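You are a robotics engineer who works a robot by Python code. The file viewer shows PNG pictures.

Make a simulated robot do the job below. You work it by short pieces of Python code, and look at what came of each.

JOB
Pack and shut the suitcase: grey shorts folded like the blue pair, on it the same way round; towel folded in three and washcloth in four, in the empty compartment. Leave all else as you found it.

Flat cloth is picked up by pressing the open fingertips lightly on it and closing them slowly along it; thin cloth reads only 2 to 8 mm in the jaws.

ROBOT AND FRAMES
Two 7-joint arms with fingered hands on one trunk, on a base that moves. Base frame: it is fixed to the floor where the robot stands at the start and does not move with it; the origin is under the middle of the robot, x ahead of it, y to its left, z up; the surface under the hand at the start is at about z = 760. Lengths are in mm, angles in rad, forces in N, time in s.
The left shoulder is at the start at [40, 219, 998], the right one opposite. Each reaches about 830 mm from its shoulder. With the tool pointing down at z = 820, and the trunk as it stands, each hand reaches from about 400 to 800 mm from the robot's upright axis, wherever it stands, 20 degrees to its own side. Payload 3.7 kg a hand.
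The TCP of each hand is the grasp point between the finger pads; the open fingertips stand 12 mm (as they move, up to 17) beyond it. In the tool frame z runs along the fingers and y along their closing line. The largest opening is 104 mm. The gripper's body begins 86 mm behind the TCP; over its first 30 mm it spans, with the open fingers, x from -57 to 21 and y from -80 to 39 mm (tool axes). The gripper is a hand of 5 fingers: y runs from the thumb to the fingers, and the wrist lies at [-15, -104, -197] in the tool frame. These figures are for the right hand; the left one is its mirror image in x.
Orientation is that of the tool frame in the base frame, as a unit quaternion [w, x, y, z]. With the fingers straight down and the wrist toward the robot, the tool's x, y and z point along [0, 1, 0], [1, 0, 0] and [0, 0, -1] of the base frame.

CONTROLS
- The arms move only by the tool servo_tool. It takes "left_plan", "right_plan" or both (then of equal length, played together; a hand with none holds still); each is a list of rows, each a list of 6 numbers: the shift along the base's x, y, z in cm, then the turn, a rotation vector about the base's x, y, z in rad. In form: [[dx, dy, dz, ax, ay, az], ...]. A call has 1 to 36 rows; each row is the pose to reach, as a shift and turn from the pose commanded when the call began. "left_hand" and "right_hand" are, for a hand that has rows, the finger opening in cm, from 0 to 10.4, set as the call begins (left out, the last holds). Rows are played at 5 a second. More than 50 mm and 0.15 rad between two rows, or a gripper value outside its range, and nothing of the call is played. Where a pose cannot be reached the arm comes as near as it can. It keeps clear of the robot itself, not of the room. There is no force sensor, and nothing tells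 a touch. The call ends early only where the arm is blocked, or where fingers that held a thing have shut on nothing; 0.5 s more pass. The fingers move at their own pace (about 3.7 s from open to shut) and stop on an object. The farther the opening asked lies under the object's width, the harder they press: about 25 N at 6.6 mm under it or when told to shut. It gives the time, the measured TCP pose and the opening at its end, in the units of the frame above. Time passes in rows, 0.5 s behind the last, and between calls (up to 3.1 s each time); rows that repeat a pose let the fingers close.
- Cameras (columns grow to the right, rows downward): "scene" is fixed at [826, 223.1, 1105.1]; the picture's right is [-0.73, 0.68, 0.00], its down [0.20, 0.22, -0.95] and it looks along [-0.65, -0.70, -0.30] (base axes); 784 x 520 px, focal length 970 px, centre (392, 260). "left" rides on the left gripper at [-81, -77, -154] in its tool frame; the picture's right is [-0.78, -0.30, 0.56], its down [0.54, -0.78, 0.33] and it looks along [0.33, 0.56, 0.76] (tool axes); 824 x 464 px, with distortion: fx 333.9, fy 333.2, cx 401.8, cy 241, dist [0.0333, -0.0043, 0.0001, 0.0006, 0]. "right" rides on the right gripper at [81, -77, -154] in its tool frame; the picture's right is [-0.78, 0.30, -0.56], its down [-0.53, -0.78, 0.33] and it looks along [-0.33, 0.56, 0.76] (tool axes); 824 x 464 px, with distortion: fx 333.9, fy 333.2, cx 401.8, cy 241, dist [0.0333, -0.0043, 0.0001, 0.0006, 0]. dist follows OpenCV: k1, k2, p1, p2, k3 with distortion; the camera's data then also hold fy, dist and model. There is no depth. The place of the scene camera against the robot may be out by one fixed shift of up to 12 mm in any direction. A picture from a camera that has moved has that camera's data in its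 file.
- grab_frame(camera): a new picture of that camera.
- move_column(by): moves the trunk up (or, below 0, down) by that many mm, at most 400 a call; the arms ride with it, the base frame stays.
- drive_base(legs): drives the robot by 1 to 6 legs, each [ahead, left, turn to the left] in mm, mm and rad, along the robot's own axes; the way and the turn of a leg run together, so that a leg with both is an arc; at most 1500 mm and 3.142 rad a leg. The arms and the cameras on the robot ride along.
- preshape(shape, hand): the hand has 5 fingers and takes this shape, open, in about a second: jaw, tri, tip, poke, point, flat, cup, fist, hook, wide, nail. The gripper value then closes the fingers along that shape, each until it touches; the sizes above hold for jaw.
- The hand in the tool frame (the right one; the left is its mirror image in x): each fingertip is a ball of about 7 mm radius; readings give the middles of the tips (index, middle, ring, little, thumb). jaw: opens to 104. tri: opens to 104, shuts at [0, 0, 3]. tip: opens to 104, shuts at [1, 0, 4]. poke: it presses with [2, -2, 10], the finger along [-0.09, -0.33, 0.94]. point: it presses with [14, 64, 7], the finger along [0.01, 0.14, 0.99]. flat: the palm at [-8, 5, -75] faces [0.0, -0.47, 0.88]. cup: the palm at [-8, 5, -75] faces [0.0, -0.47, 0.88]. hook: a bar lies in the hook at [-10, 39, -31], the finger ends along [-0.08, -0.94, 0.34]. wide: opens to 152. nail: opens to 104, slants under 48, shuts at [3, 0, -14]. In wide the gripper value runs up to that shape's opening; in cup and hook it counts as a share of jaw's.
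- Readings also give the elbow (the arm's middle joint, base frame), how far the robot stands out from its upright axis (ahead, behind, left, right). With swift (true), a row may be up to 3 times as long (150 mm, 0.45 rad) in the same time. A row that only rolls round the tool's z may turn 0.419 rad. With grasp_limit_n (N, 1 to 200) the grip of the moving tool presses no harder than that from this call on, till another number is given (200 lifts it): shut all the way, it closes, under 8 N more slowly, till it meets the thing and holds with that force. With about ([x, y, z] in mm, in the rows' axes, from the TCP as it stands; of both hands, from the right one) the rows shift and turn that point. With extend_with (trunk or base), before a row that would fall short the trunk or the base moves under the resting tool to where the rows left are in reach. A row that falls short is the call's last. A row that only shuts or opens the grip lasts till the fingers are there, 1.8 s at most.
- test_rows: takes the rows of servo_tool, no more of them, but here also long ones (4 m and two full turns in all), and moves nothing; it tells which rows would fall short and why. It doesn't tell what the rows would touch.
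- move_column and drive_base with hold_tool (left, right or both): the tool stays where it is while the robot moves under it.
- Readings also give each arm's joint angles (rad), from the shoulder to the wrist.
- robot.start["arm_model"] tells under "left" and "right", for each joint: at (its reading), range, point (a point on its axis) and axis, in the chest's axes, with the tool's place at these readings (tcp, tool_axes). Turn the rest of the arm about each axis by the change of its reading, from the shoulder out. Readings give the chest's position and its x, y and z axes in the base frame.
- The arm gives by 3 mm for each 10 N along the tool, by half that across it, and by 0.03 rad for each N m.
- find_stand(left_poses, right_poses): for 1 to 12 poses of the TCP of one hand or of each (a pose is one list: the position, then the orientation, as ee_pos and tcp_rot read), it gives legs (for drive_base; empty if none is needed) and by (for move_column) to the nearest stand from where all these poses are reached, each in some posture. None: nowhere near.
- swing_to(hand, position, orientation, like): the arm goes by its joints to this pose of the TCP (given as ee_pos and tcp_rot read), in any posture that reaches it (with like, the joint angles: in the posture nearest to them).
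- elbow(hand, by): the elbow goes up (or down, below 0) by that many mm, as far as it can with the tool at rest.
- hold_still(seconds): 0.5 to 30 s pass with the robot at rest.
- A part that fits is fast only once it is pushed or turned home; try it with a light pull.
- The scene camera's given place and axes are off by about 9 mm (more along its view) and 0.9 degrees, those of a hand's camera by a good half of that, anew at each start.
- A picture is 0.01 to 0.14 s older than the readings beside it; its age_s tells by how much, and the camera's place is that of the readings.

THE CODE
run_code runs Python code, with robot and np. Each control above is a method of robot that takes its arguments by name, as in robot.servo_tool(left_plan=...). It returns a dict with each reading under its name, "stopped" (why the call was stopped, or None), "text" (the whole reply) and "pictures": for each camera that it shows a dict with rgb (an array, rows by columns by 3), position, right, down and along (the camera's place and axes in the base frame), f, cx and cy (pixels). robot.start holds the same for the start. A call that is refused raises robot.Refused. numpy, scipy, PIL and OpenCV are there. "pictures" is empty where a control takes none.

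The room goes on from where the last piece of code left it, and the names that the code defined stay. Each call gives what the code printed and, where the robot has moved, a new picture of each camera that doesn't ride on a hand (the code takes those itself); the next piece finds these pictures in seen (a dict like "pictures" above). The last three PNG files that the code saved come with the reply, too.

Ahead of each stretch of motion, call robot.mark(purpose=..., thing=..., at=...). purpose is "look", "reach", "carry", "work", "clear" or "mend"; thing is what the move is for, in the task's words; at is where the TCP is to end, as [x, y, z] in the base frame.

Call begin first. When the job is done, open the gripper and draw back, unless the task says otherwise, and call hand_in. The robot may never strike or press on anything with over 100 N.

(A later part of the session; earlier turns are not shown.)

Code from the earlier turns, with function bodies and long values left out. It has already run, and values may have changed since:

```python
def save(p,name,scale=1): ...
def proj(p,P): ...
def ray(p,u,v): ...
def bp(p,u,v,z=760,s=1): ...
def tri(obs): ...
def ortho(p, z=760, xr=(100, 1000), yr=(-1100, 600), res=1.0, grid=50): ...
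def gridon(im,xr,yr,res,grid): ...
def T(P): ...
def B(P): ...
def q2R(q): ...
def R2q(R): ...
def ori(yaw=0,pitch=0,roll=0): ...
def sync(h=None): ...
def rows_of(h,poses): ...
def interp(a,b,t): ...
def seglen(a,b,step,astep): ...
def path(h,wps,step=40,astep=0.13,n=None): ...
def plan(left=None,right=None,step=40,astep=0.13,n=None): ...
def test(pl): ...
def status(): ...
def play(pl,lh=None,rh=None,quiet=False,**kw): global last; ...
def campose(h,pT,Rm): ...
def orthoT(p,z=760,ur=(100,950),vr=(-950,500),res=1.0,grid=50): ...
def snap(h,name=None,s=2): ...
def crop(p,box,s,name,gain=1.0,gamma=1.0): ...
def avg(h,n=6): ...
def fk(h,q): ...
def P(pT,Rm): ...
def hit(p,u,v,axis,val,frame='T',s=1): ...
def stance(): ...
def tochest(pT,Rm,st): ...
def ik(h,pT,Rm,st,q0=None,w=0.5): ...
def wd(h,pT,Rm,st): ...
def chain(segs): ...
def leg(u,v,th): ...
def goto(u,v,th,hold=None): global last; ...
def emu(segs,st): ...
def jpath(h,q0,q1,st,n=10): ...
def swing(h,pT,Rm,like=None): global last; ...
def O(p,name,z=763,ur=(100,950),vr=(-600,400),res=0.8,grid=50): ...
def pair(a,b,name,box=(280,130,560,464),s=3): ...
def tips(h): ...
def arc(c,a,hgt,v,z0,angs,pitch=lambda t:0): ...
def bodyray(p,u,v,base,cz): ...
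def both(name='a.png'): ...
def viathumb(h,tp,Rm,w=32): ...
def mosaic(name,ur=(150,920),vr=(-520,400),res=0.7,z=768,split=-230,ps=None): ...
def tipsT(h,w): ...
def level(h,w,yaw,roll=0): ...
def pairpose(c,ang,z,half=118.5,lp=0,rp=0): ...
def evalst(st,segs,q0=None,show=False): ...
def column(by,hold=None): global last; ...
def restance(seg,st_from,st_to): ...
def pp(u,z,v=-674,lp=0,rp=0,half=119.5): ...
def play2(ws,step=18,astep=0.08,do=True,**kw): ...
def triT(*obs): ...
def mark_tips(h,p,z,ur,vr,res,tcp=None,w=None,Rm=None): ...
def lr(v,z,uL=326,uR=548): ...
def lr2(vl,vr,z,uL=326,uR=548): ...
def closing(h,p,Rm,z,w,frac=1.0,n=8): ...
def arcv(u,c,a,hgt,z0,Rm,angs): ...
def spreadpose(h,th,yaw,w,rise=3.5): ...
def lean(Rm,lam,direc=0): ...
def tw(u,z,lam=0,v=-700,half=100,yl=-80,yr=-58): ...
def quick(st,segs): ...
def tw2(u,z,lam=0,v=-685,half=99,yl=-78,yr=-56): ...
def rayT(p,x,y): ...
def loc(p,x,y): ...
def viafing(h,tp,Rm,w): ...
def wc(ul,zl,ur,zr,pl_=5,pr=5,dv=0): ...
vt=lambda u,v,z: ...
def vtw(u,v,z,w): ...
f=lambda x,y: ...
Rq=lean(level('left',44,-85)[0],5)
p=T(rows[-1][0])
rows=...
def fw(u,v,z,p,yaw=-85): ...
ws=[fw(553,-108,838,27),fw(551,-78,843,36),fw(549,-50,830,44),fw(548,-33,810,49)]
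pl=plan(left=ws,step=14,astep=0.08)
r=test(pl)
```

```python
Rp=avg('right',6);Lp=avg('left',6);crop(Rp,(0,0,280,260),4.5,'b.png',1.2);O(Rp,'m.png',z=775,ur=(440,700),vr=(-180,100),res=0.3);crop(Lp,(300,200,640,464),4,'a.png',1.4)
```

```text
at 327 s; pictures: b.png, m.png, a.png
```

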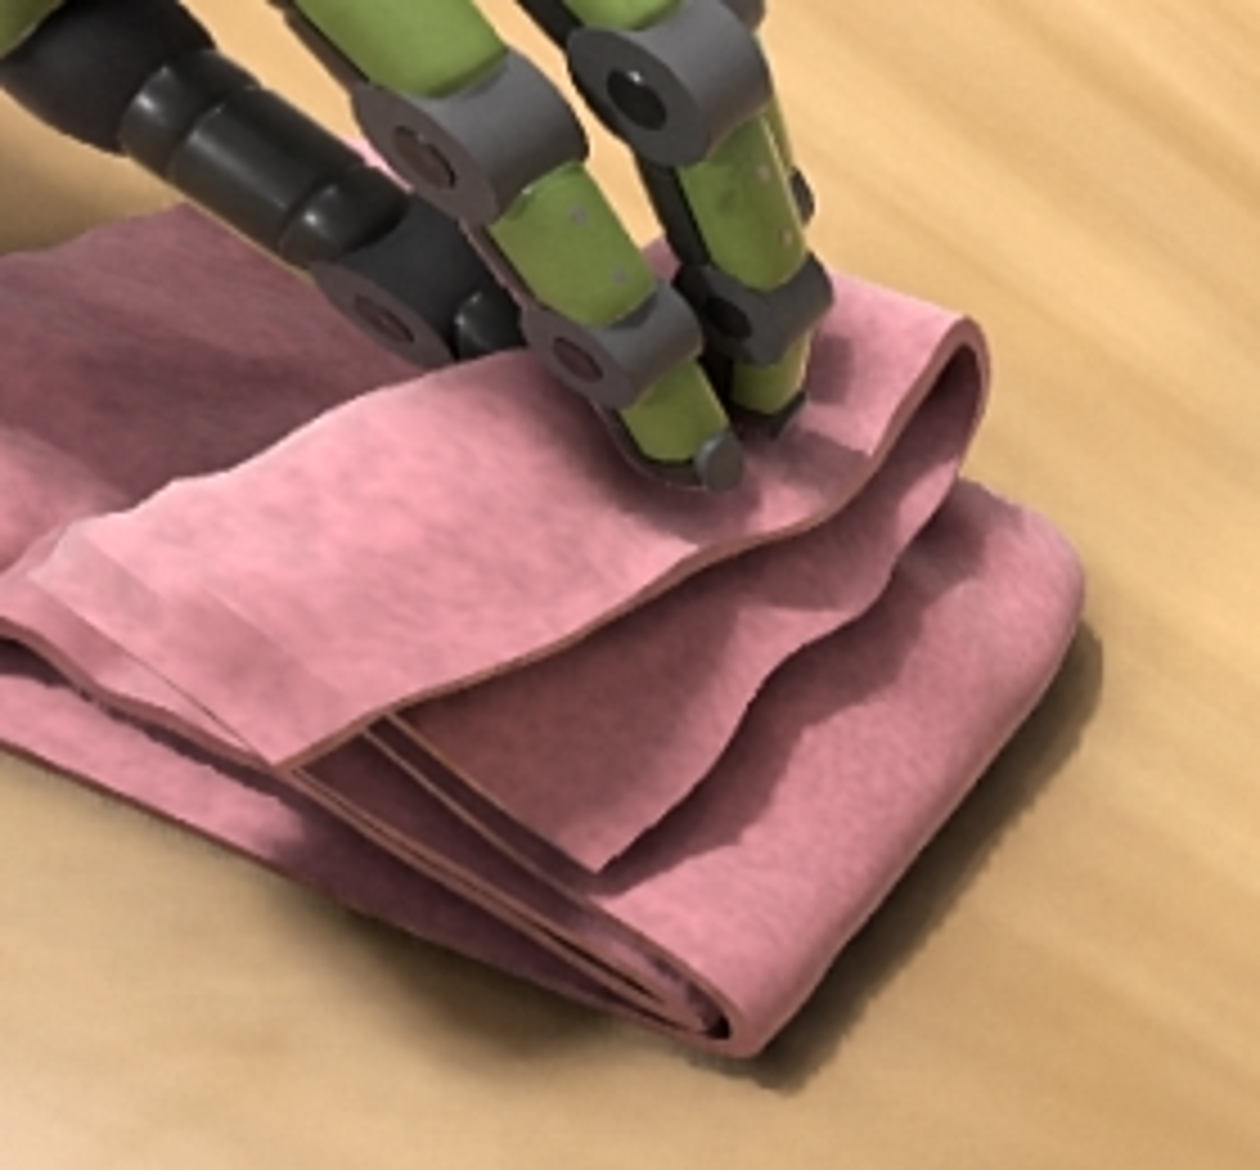

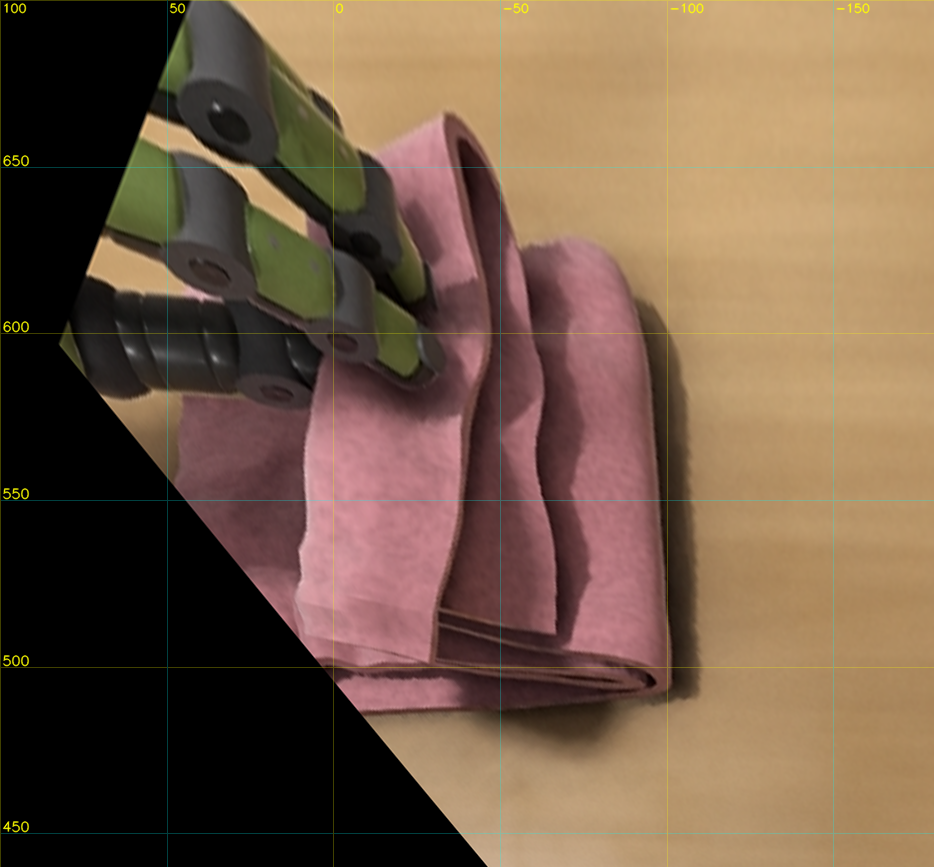

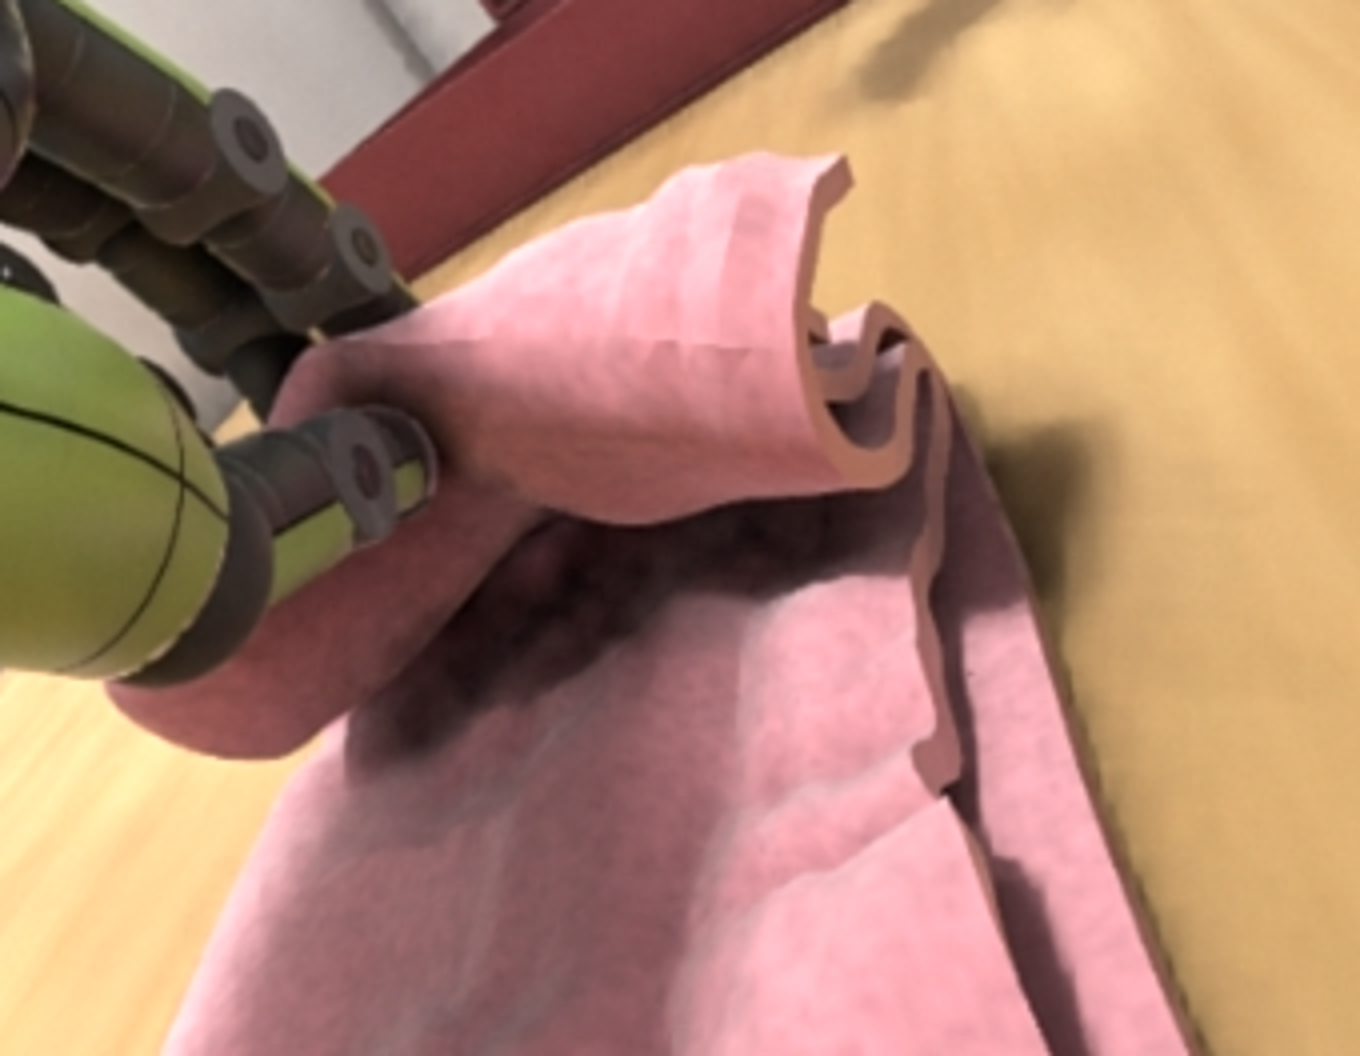

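```python
ws=[fw(549,-24,800,49),fw(550,-19,790,48)]
play(plan(left=ws,step=10),quiet=True)
Rf=ori(-85,48)
rows=[(B(viathumb('left',[550,-19,790],Rf,min(62,4+5.6*(i+1)))),Rf) for i in range(11)]
pl={'left':rows};r=test(pl)
if 'every row is in reach' in r['text']: play(pl,lh=62)
print(tips('left').round())
Rp=avg('right',4);Lp=avg('left',4);crop(Rp,(0,0,280,260),4.5,'b.png',1.2);crop(Lp,(300,200,640,464),4,'a.png',1.4)
```

```text
every row is in reach
left fingertips at the last pose, as now bent (base frame): [[510.0, -204.0, 826.0], [527.0, -207.0, 824.0], [546.0, -201.0, 821.0], [562.0, -195.0, 830.0], [519.0, -191.0, 814.0]]
left T [552.3 -43.  821.2] err [ 0.2 -0.6  0.6] ang 0.005 w 62.3 q [0.9, 0.48, -0.76, 0.9, 2.34, -1.28, -1.59] elb [256.8 216.8 904. ]
right T [ 469.6 -240.8  895.2] err [-0.4 -0.8  0.2] ang 0.004 w 30.2 q [1.36, 0.68, -1.28, 2.09, 0.79, -1.57, 1.31] elb [ 270.4 -539.4 1022.1]
t 331.1 stopped None base [-57.3, -123.0, -0.287] chest [-55.2, -123.1, 1069.5]
[[549. -72. 847.]
 [567. -70. 848.]
 [582. -66. 850.]
 [596. -57. 859.]
 [549. -19. 790.]]
at 331 s; pictures: scene, b.png, a.png
```

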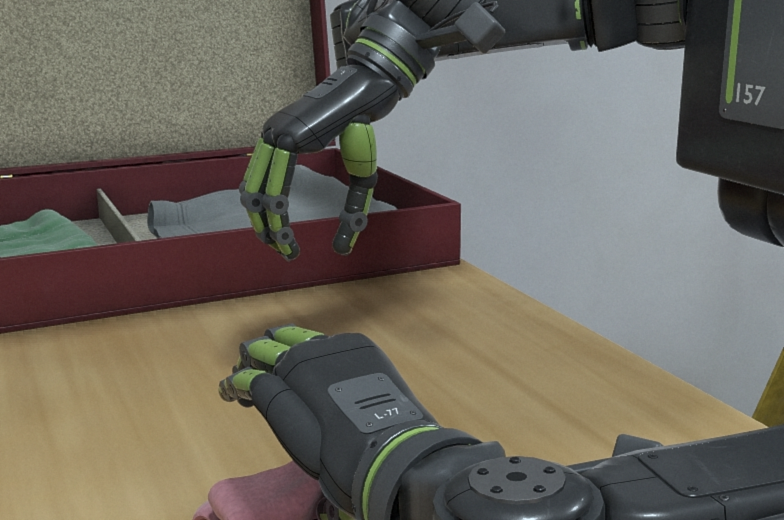

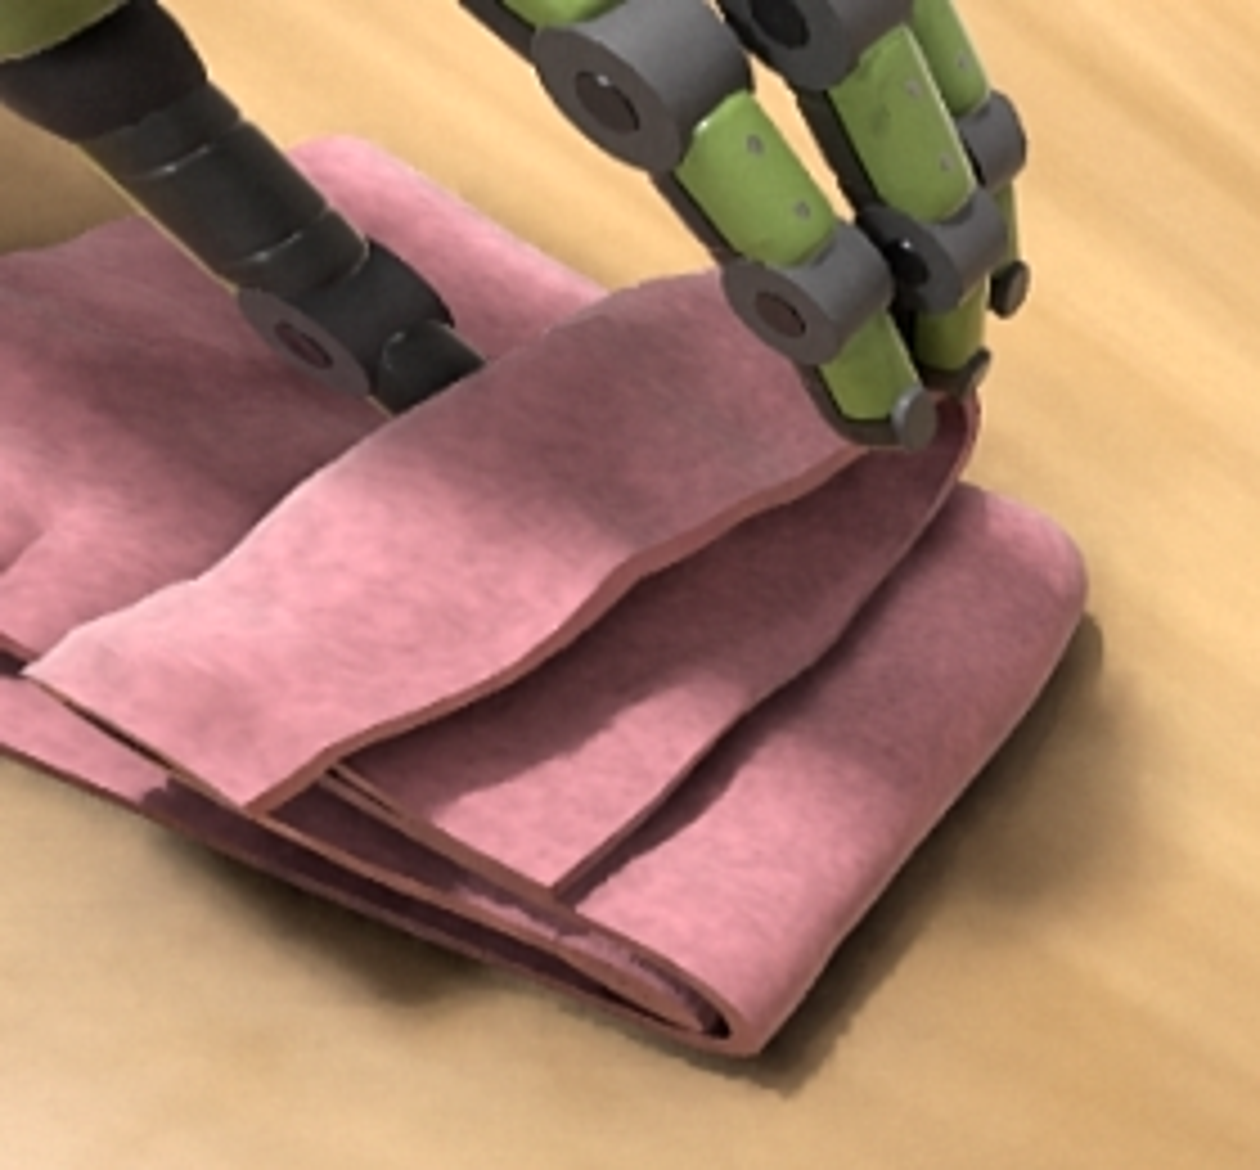

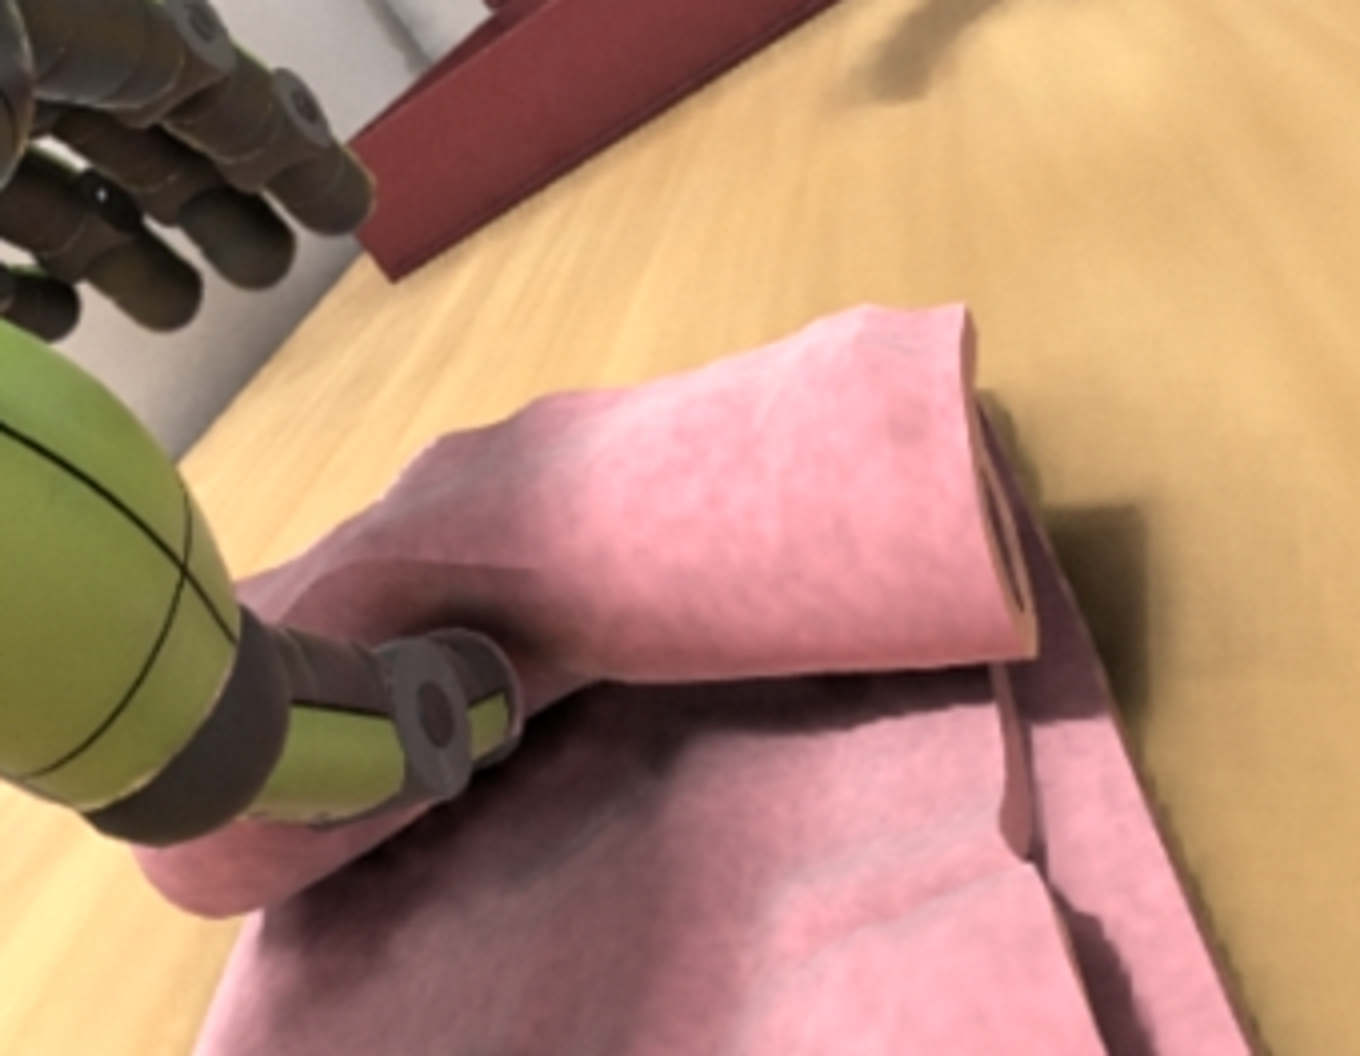

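```python
def tp(u,v,z,p,w): 
    Rm=ori(-85,p);return (viathumb('left',[u,v,z],Rm,w),Rm)
def fp(u,v,z,p,w):
    Rm=ori(-85,p);return (viafing('left',[u,v,z],Rm,w),Rm)
ws=[tp(548,-6,791,40,68),tp(543,2,794,22,72),fp(547,-84,800,2,72),fp(547,-80,789,-8,72),fp(546,-66,787.5,-10,72)]
evalst(stance(),[dict(left=w) for w in ws],show=True)
pl=plan(left=ws,step=14,astep=0.11);r=test(pl);print(len(pl['left']))
if 'every row is in reach' in r['text']: play(pl,lh=72)
print(tips('left').round())
Rp=avg('right',4);Lp=avg('left',4);crop(Rp,(0,0,280,260),4.5,'b.png',1.2);crop(Lp,(260,160,640,464),3.5,'a.png',1.4)
```

```text
left [0.96, 0.52, -0.83, 0.96, 2.25, -1.24, -1.5] e 0.0 elb [259.9 228.7 917.3] wd 560
left [1.08, 0.55, -0.99, 1.1, 2.01, -1.18, -1.24] e 0.0 elb [271.7 237.1 947.4] wd 541
left [1.23, 0.49, -1.18, 1.15, 1.75, -1.23, -0.97] e 0.0 elb [294.9 218.6 980.4] wd 534
left [1.3, 0.43, -1.27, 1.13, 1.65, -1.29, -0.88] e 0.0 elb [307.1 201.3 996.6] wd 538
left [1.31, 0.45, -1.28, 1.13, 1.64, -1.32, -0.87] e 0.0 elb [305.8 206.3 999.6] wd 537
every row is in reach
left fingertips at the last pose, as now bent (base frame): [[501.0, -209.0, 788.0], [518.0, -212.0, 788.0], [535.0, -217.0, 792.0], [548.0, -223.0, 803.0], [522.0, -136.0, 802.0]]
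10
left T [542.4 -24.7 798.5] err [ 0.1 -0.8 -0. ] ang 0.003 w 72.8 q [1.32, 0.47, -1.3, 1.15, 1.66, -1.31, -0.87] elb [ 306.2  208.  1003.1]
right T [ 469.6 -241.   895.2] err [-0.4 -1.   0.2] ang 0.004 w 30.2 q [1.36, 0.68, -1.28, 2.09, 0.8, -1.57, 1.31] elb [ 270.3 -540.2 1022. ]
t 334.2 stopped None base [-57.3, -123.0, -0.287] chest [-55.0, -123.7, 1069.1]
[[540. -67. 787.]
 [557. -65. 787.]
 [574. -65. 791.]
 [588. -68. 803.]
 [539.  19. 804.]]
at 334 s; pictures: scene, b.png, a.png
```

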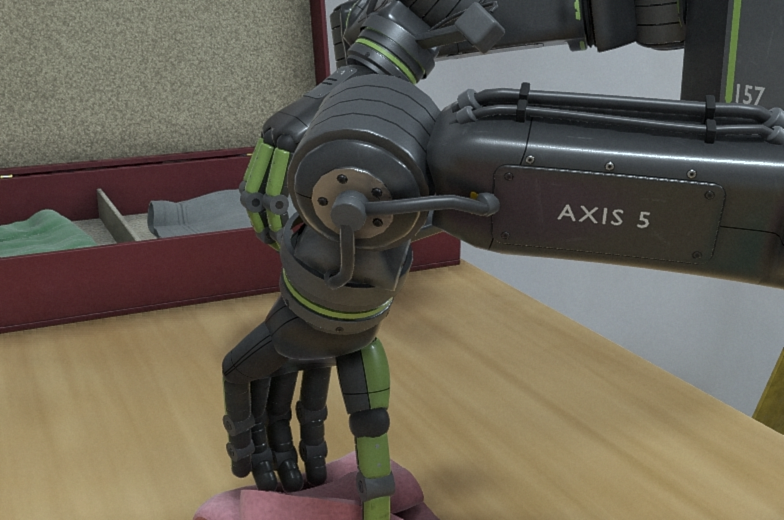

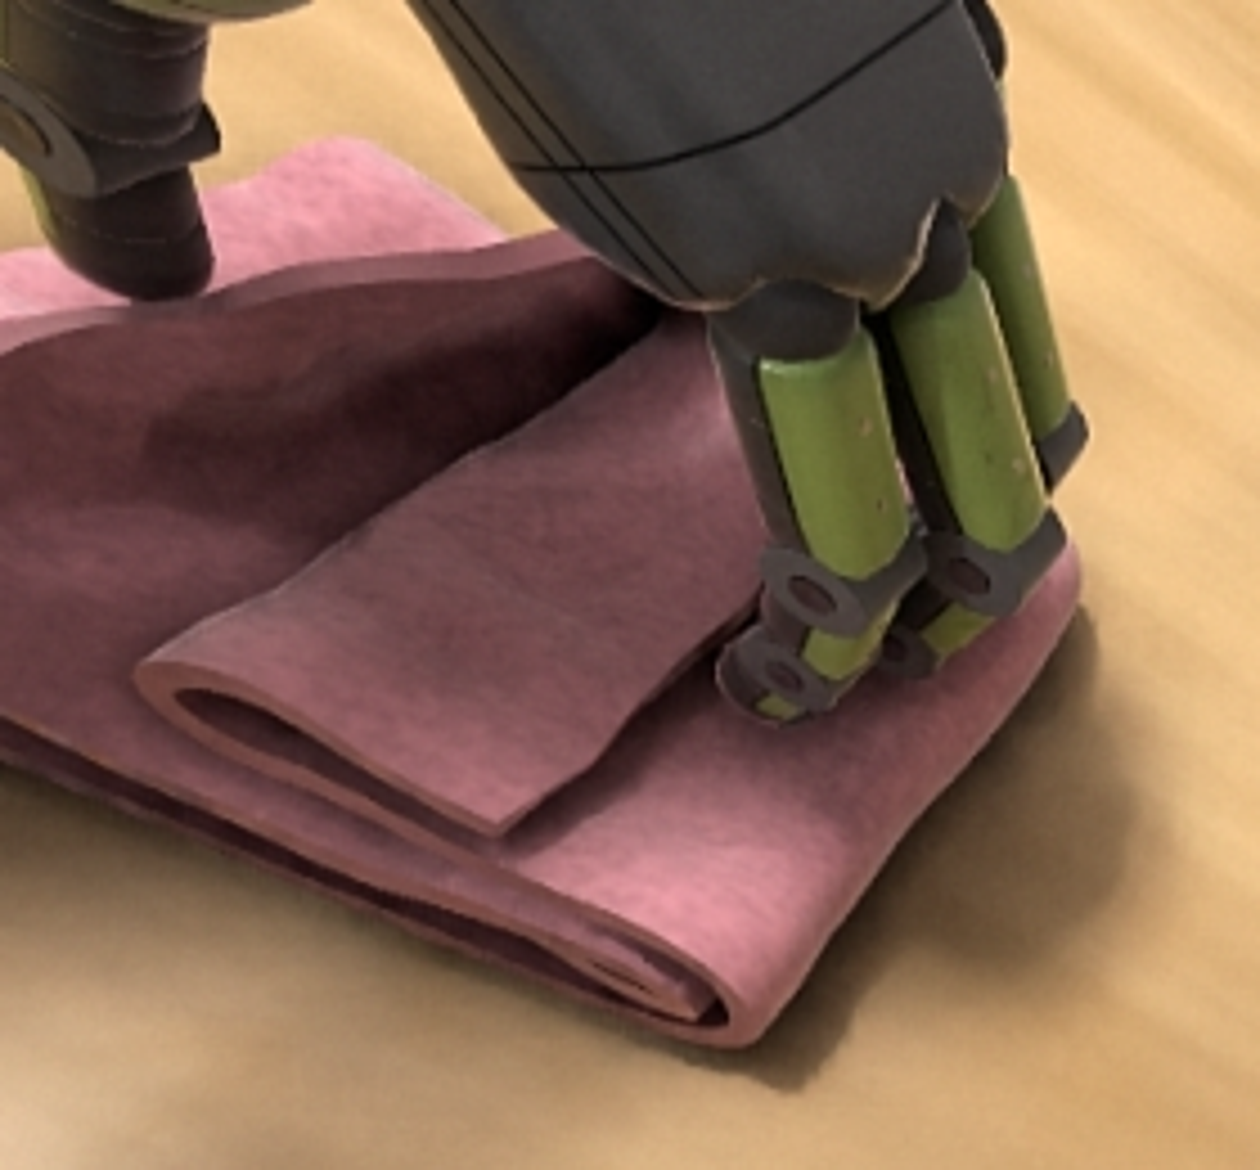

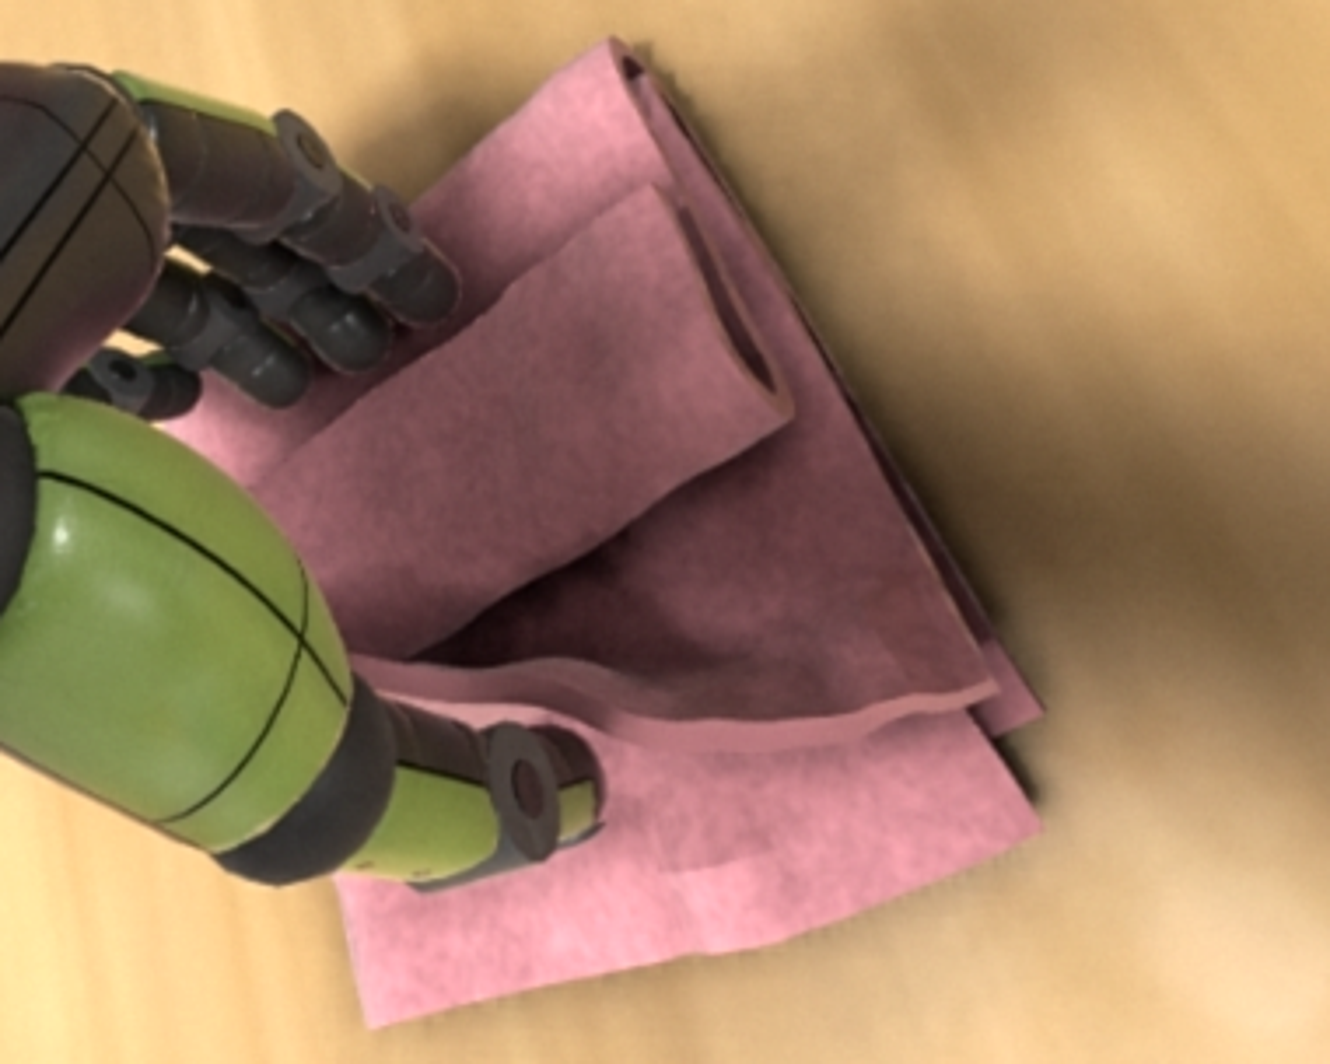

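```python
ws=[fp(546,-55,785,-10,72),fp(546,-20,785,-12,72),fp(546,15,784,-12,72),fp(546,50,784,-12,72)]
pl=plan(left=ws,step=11);r=test(pl);print(len(pl['left']))
if 'every row is in reach' in r['text']: play(pl)
robot.mark(purpose='clear',thing='washcloth',at=B([540,40,880]).tolist())
play(plan(left=[([540,85,825],ori(-82,-4)),([535,45,875],ori(-70,4))],step=25))
Rp=avg('right',4);Lp=avg('left',4);crop(Rp,(0,0,280,260),4.5,'b.png',1.2);save(Lp,'a.png',1.7);O(Lp,'m.png',z=775,ur=(440,700),vr=(-180,100),res=0.3)
```

```text
every row is in reach
left fingertips at the last pose, as now bent (base frame): [[533.0, -102.0, 784.0], [549.0, -105.0, 784.0], [566.0, -109.0, 788.0], [579.0, -117.0, 800.0], [555.0, -20.0, 803.0]]
11
left T [542.5  91.8 796.4] err [ 0.2  0.2 -0.1] ang 0.004 w 72.8 q [1.31, 0.66, -1.27, 1.12, 1.71, -1.39, -1.07] elb [ 277.4  261.4 1008.1]
right T [ 469.6 -240.6  895.3] err [-0.4 -0.6  0.3] ang 0.004 w 30.2 q [1.36, 0.68, -1.28, 2.09, 0.79, -1.57, 1.31] elb [ 270.3 -540.2 1022. ]
t 336.9 stopped None base [-57.3, -123.0, -0.287] chest [-55.1, -123.1, 1069.6]
left T [534.8  44.1 875.5] err [-0.2 -0.9  0.5] ang 0.003 w 72.8 q [1.32, 0.8, -1.17, 1.4, 1.81, -1.19, -0.71] elb [ 251.7  296.2 1017. ]
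right T [ 469.4 -240.6  895.4] err [-0.6 -0.6  0.4] ang 0.004 w 30.2 q [1.37, 0.68, -1.28, 2.09, 0.8, -1.57, 1.31] elb [ 270.1 -539.2 1022. ]
t 338.1 stopped None base [-57.3, -123.0, -0.287] chest [-55.4, -123.3, 1068.1]
at 338 s; pictures: scene, b.png, a.png, m.png
```

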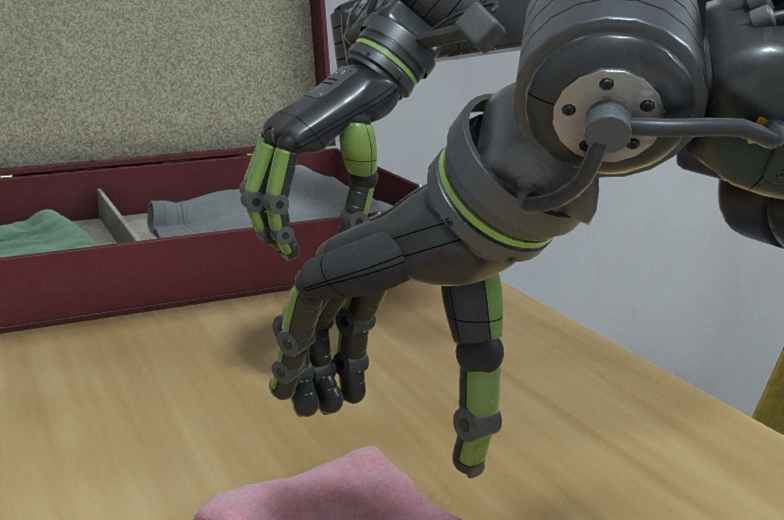

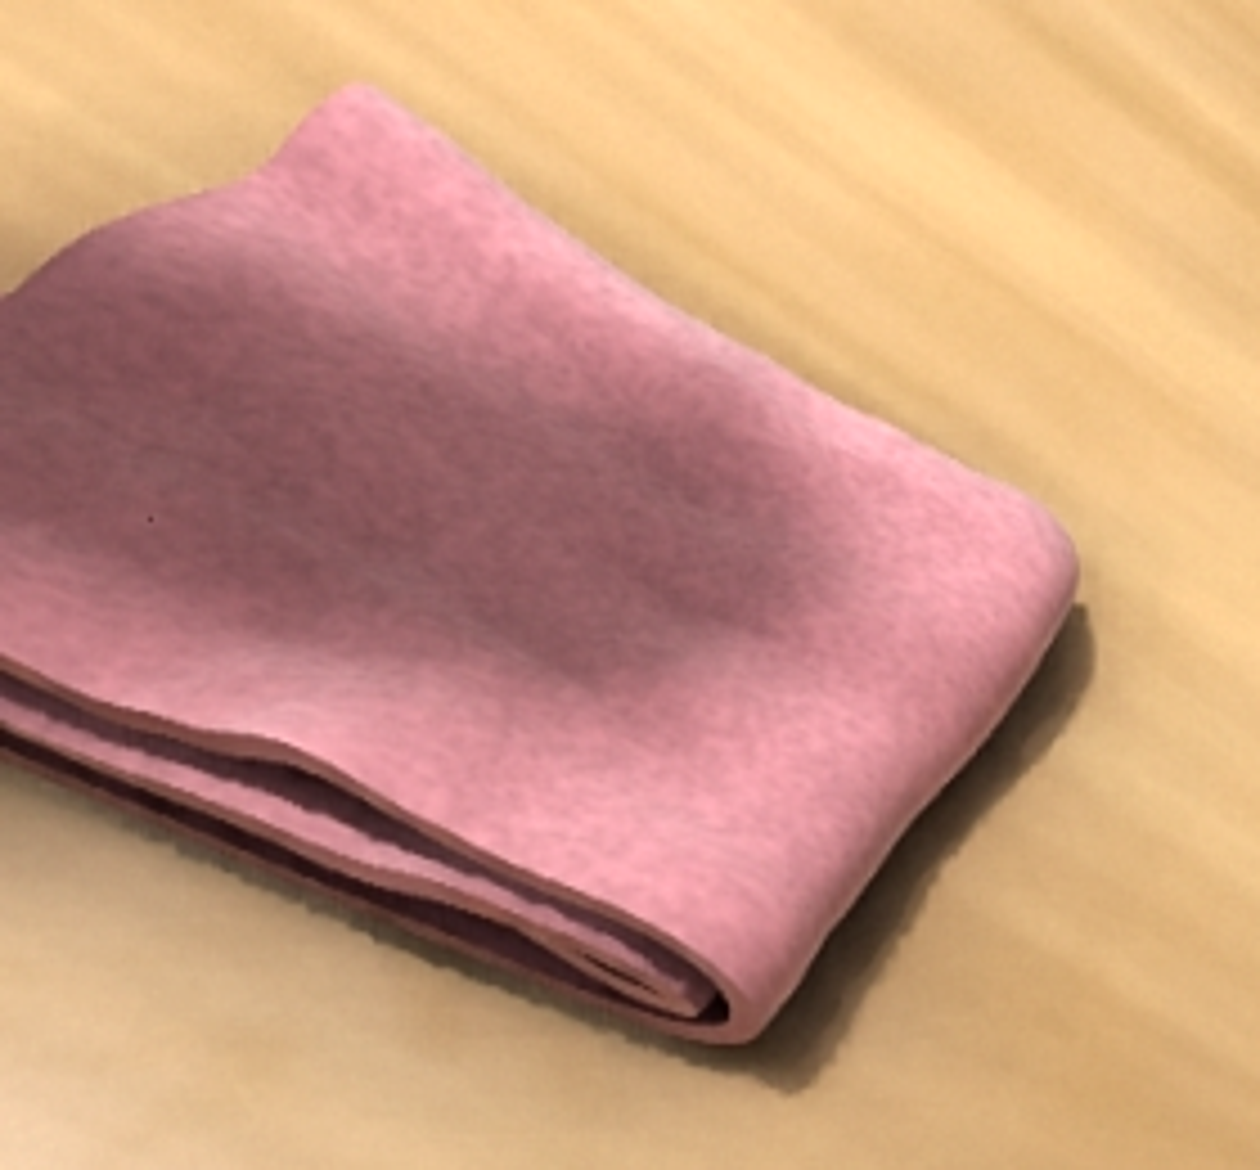

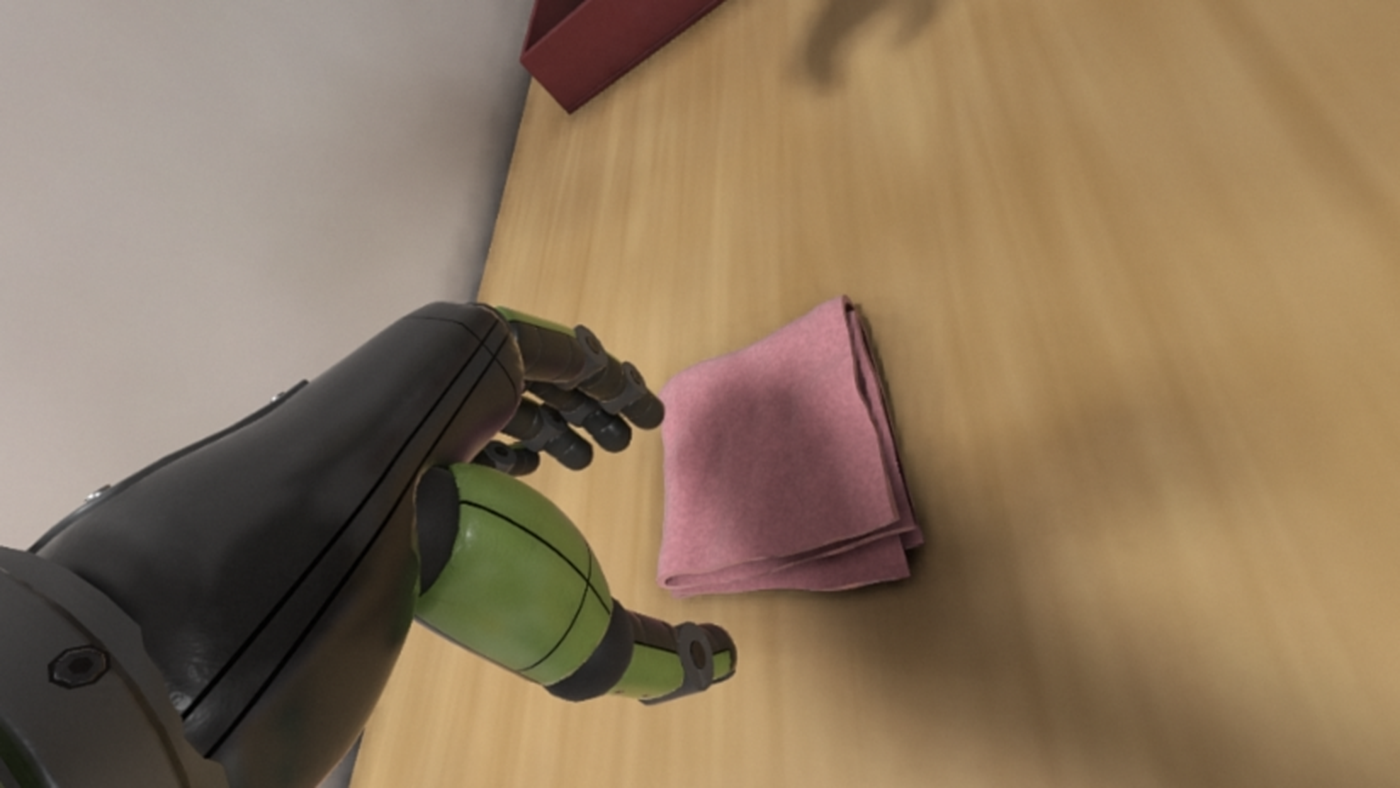

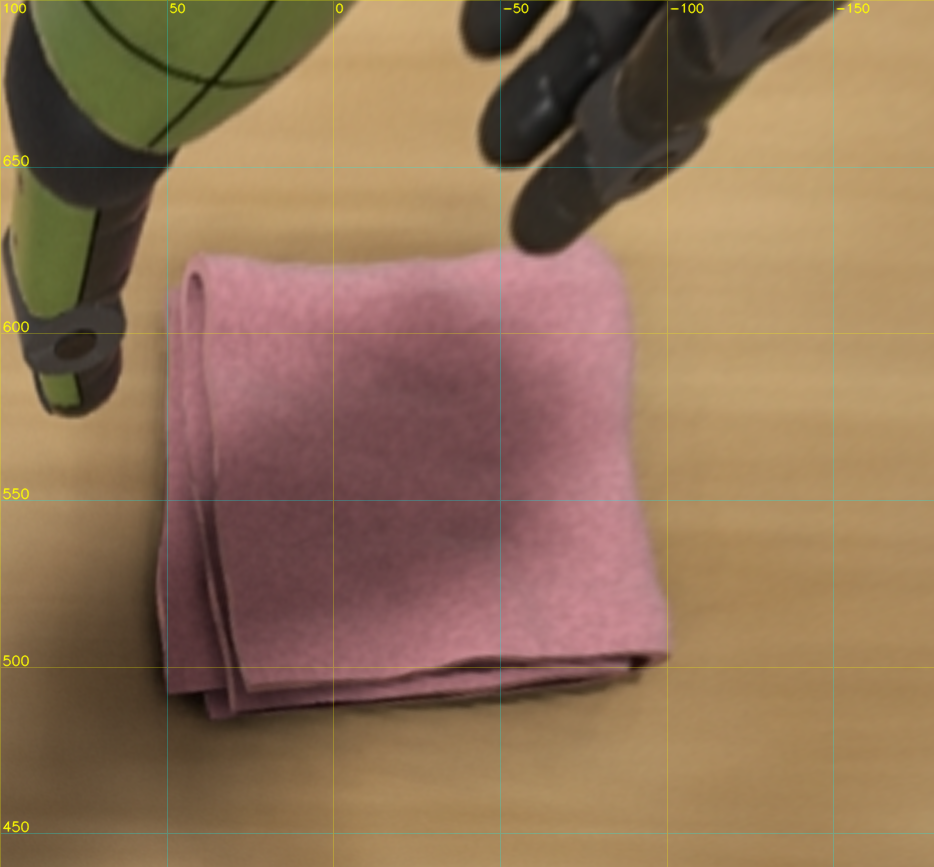

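```python
def fr(u,v,z,p,w,yaw=88):
    Rm=ori(yaw,p);return (viafing('right',[u,v,z],Rm,w),Rm)
wsR=[([520,-150,870],ori(55,12)),fr(553,-64,815,17,32),fr(553,-61,795,18,32)]
evalst(stance(),[dict(right=w) for w in wsR+[fr(553,-59,792,38,10)]],show=True)
robot.mark(purpose='reach',thing='washcloth',at=B(wsR[-1][0]).tolist())
pl=plan(left=[([500,100,920],ori(-50,8)),([460,140,930],ori(-40,10))],right=wsR,step=26,astep=0.13);r=test(pl);print(len(pl['right']))
if 'every row is in reach' in r['text']: play(pl,rh=33)
print(tips('right').round())
Lp=avg('left',3);Rp=avg('right',3);both('a.png')
```

```text
right [1.21, 0.56, -1.16, 1.66, 1.25, -0.95, 0.05] e 0.0 elb [ 279.5 -506.7  979.9] wd 441
right [1.12, 0.16, -0.93, 0.93, 1.69, -1.19, -1.08] e 0.0 elb [ 306.7 -388.6  944. ] wd 564
right [1.09, 0.15, -0.92, 0.89, 1.7, -1.16, -1.14] e 0.0 elb [ 303.  -383.6  934.6] wd 569
right [0.95, 0.1, -0.71, 0.76, 1.91, -1.17, -1.47] e 0.0 elb [ 284.3 -372.4  898.6] wd 581
every row is in reach
left fingertips at the last pose, as now bent (base frame): [[500.0, -33.0, 934.0], [514.0, -23.0, 934.0], [528.0, -13.0, 938.0], [539.0, -5.0, 951.0], [457.0, 42.0, 920.0]]
right fingertips at the last pose, as now bent (base frame): [[508.0, -212.0, 794.0], [524.0, -217.0, 794.0], [539.0, -222.0, 798.0], [553.0, -229.0, 810.0], [500.0, -255.0, 781.0]]
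13
left T [459.9 140.3 929.9] err [-0.1  0.3 -0.1] ang 0.004 w 72.8 q [1.27, 1.32, -1.09, 1.95, 1.64, -0.95, -0.1] elb [ 115.9  387.3 1049.9]
right T [551.6 -84.1 790.4] err [-0.6  0.3 -0.7] ang 0.008 w 32.5 q [1.17, 0.2, -1.14, 0.91, 1.89, -1.06, -1.15] elb [ 309.9 -399.7  954. ]
t 341.6 stopped None base [-57.3, -123.0, -0.287] chest [-55.2, -121.6, 1068.9]
[[ 546.  -60.  794.]
 [ 564.  -61.  793.]
 [ 579.  -62.  797.]
 [ 597.  -65.  810.]
 [ 550. -106.  781.]]
at 342 s; pictures: scene, a.png
```

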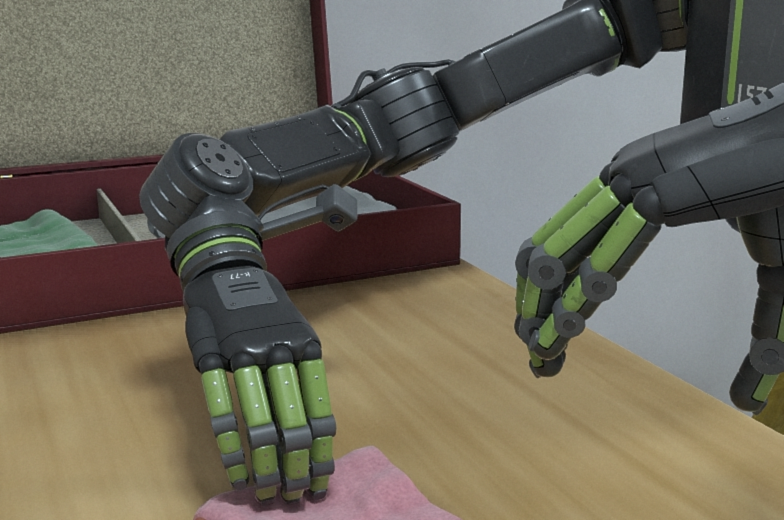

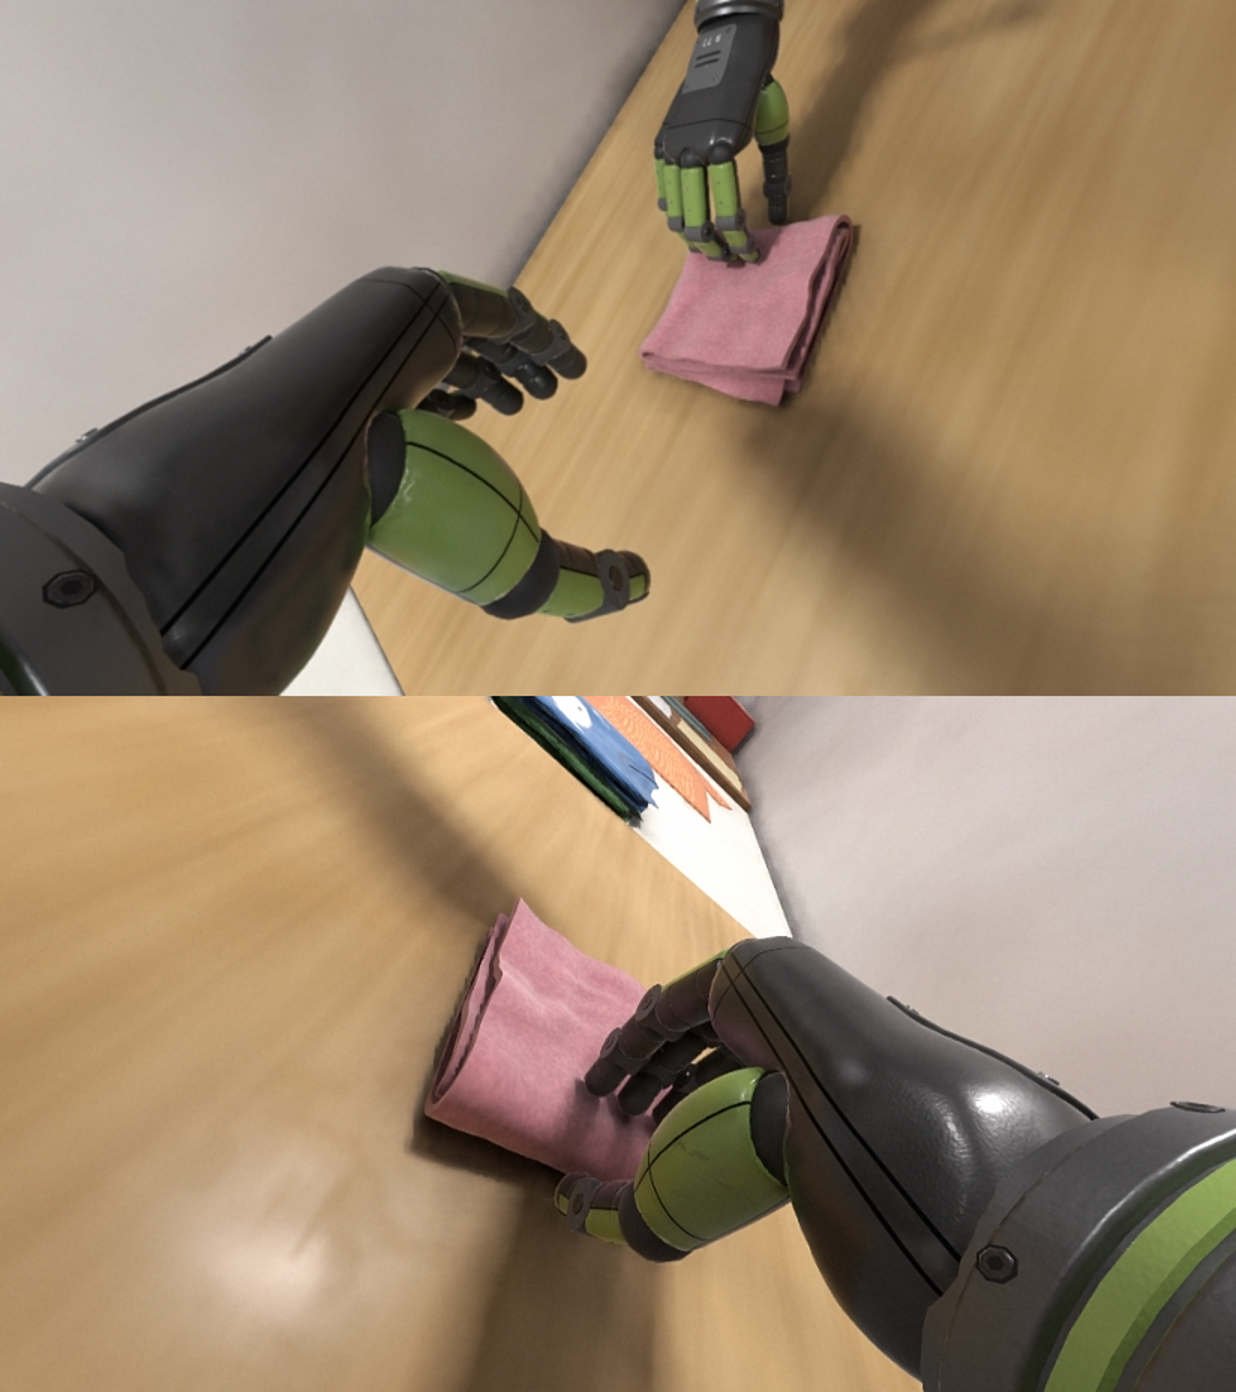

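```python
def tr(u,v,z,p,w,yaw=88):
    Rm=ori(yaw,p);return (B(viathumb('right',[u,v,z],Rm,w)),Rm)
play({'right':[tr(551,-106,776,20,33),tr(551,-106,772,21,33),tr(551,-106,769,22,33)]})
print(tips('right').round(1))
Lp=avg('left',3);Rp=avg('right',5);crop(Rp,(240,110,560,400),4,'a.png',1.4);crop(Lp,(400,60,620,290),4,'b.png',1.2)
```

```text
left T [459.5 139.8 930.4] err [-0.5 -0.2  0.4] ang 0.002 w 72.8 q [1.27, 1.32, -1.09, 1.95, 1.64, -0.95, -0.1] elb [ 117.5  386.7 1049.9]
right T [551.7 -85.  784.2] err [-0.  -0.2  3.4] ang 0.006 w 33.1 q [1.12, 0.2, -1.09, 0.88, 1.93, -1.06, -1.23] elb [ 303.9 -400.3  940.9]
t 342.5 stopped None base [-57.3, -123.0, -0.287] chest [-56.0, -122.1, 1068.9]
[[ 546.6  -61.7  789.1]
 [ 564.1  -61.7  789.1]
 [ 579.   -63.2  792.8]
 [ 596.7  -67.8  805.4]
 [ 550.5 -105.8  772.8]]
at 342 s; pictures: scene, a.png, b.png
```

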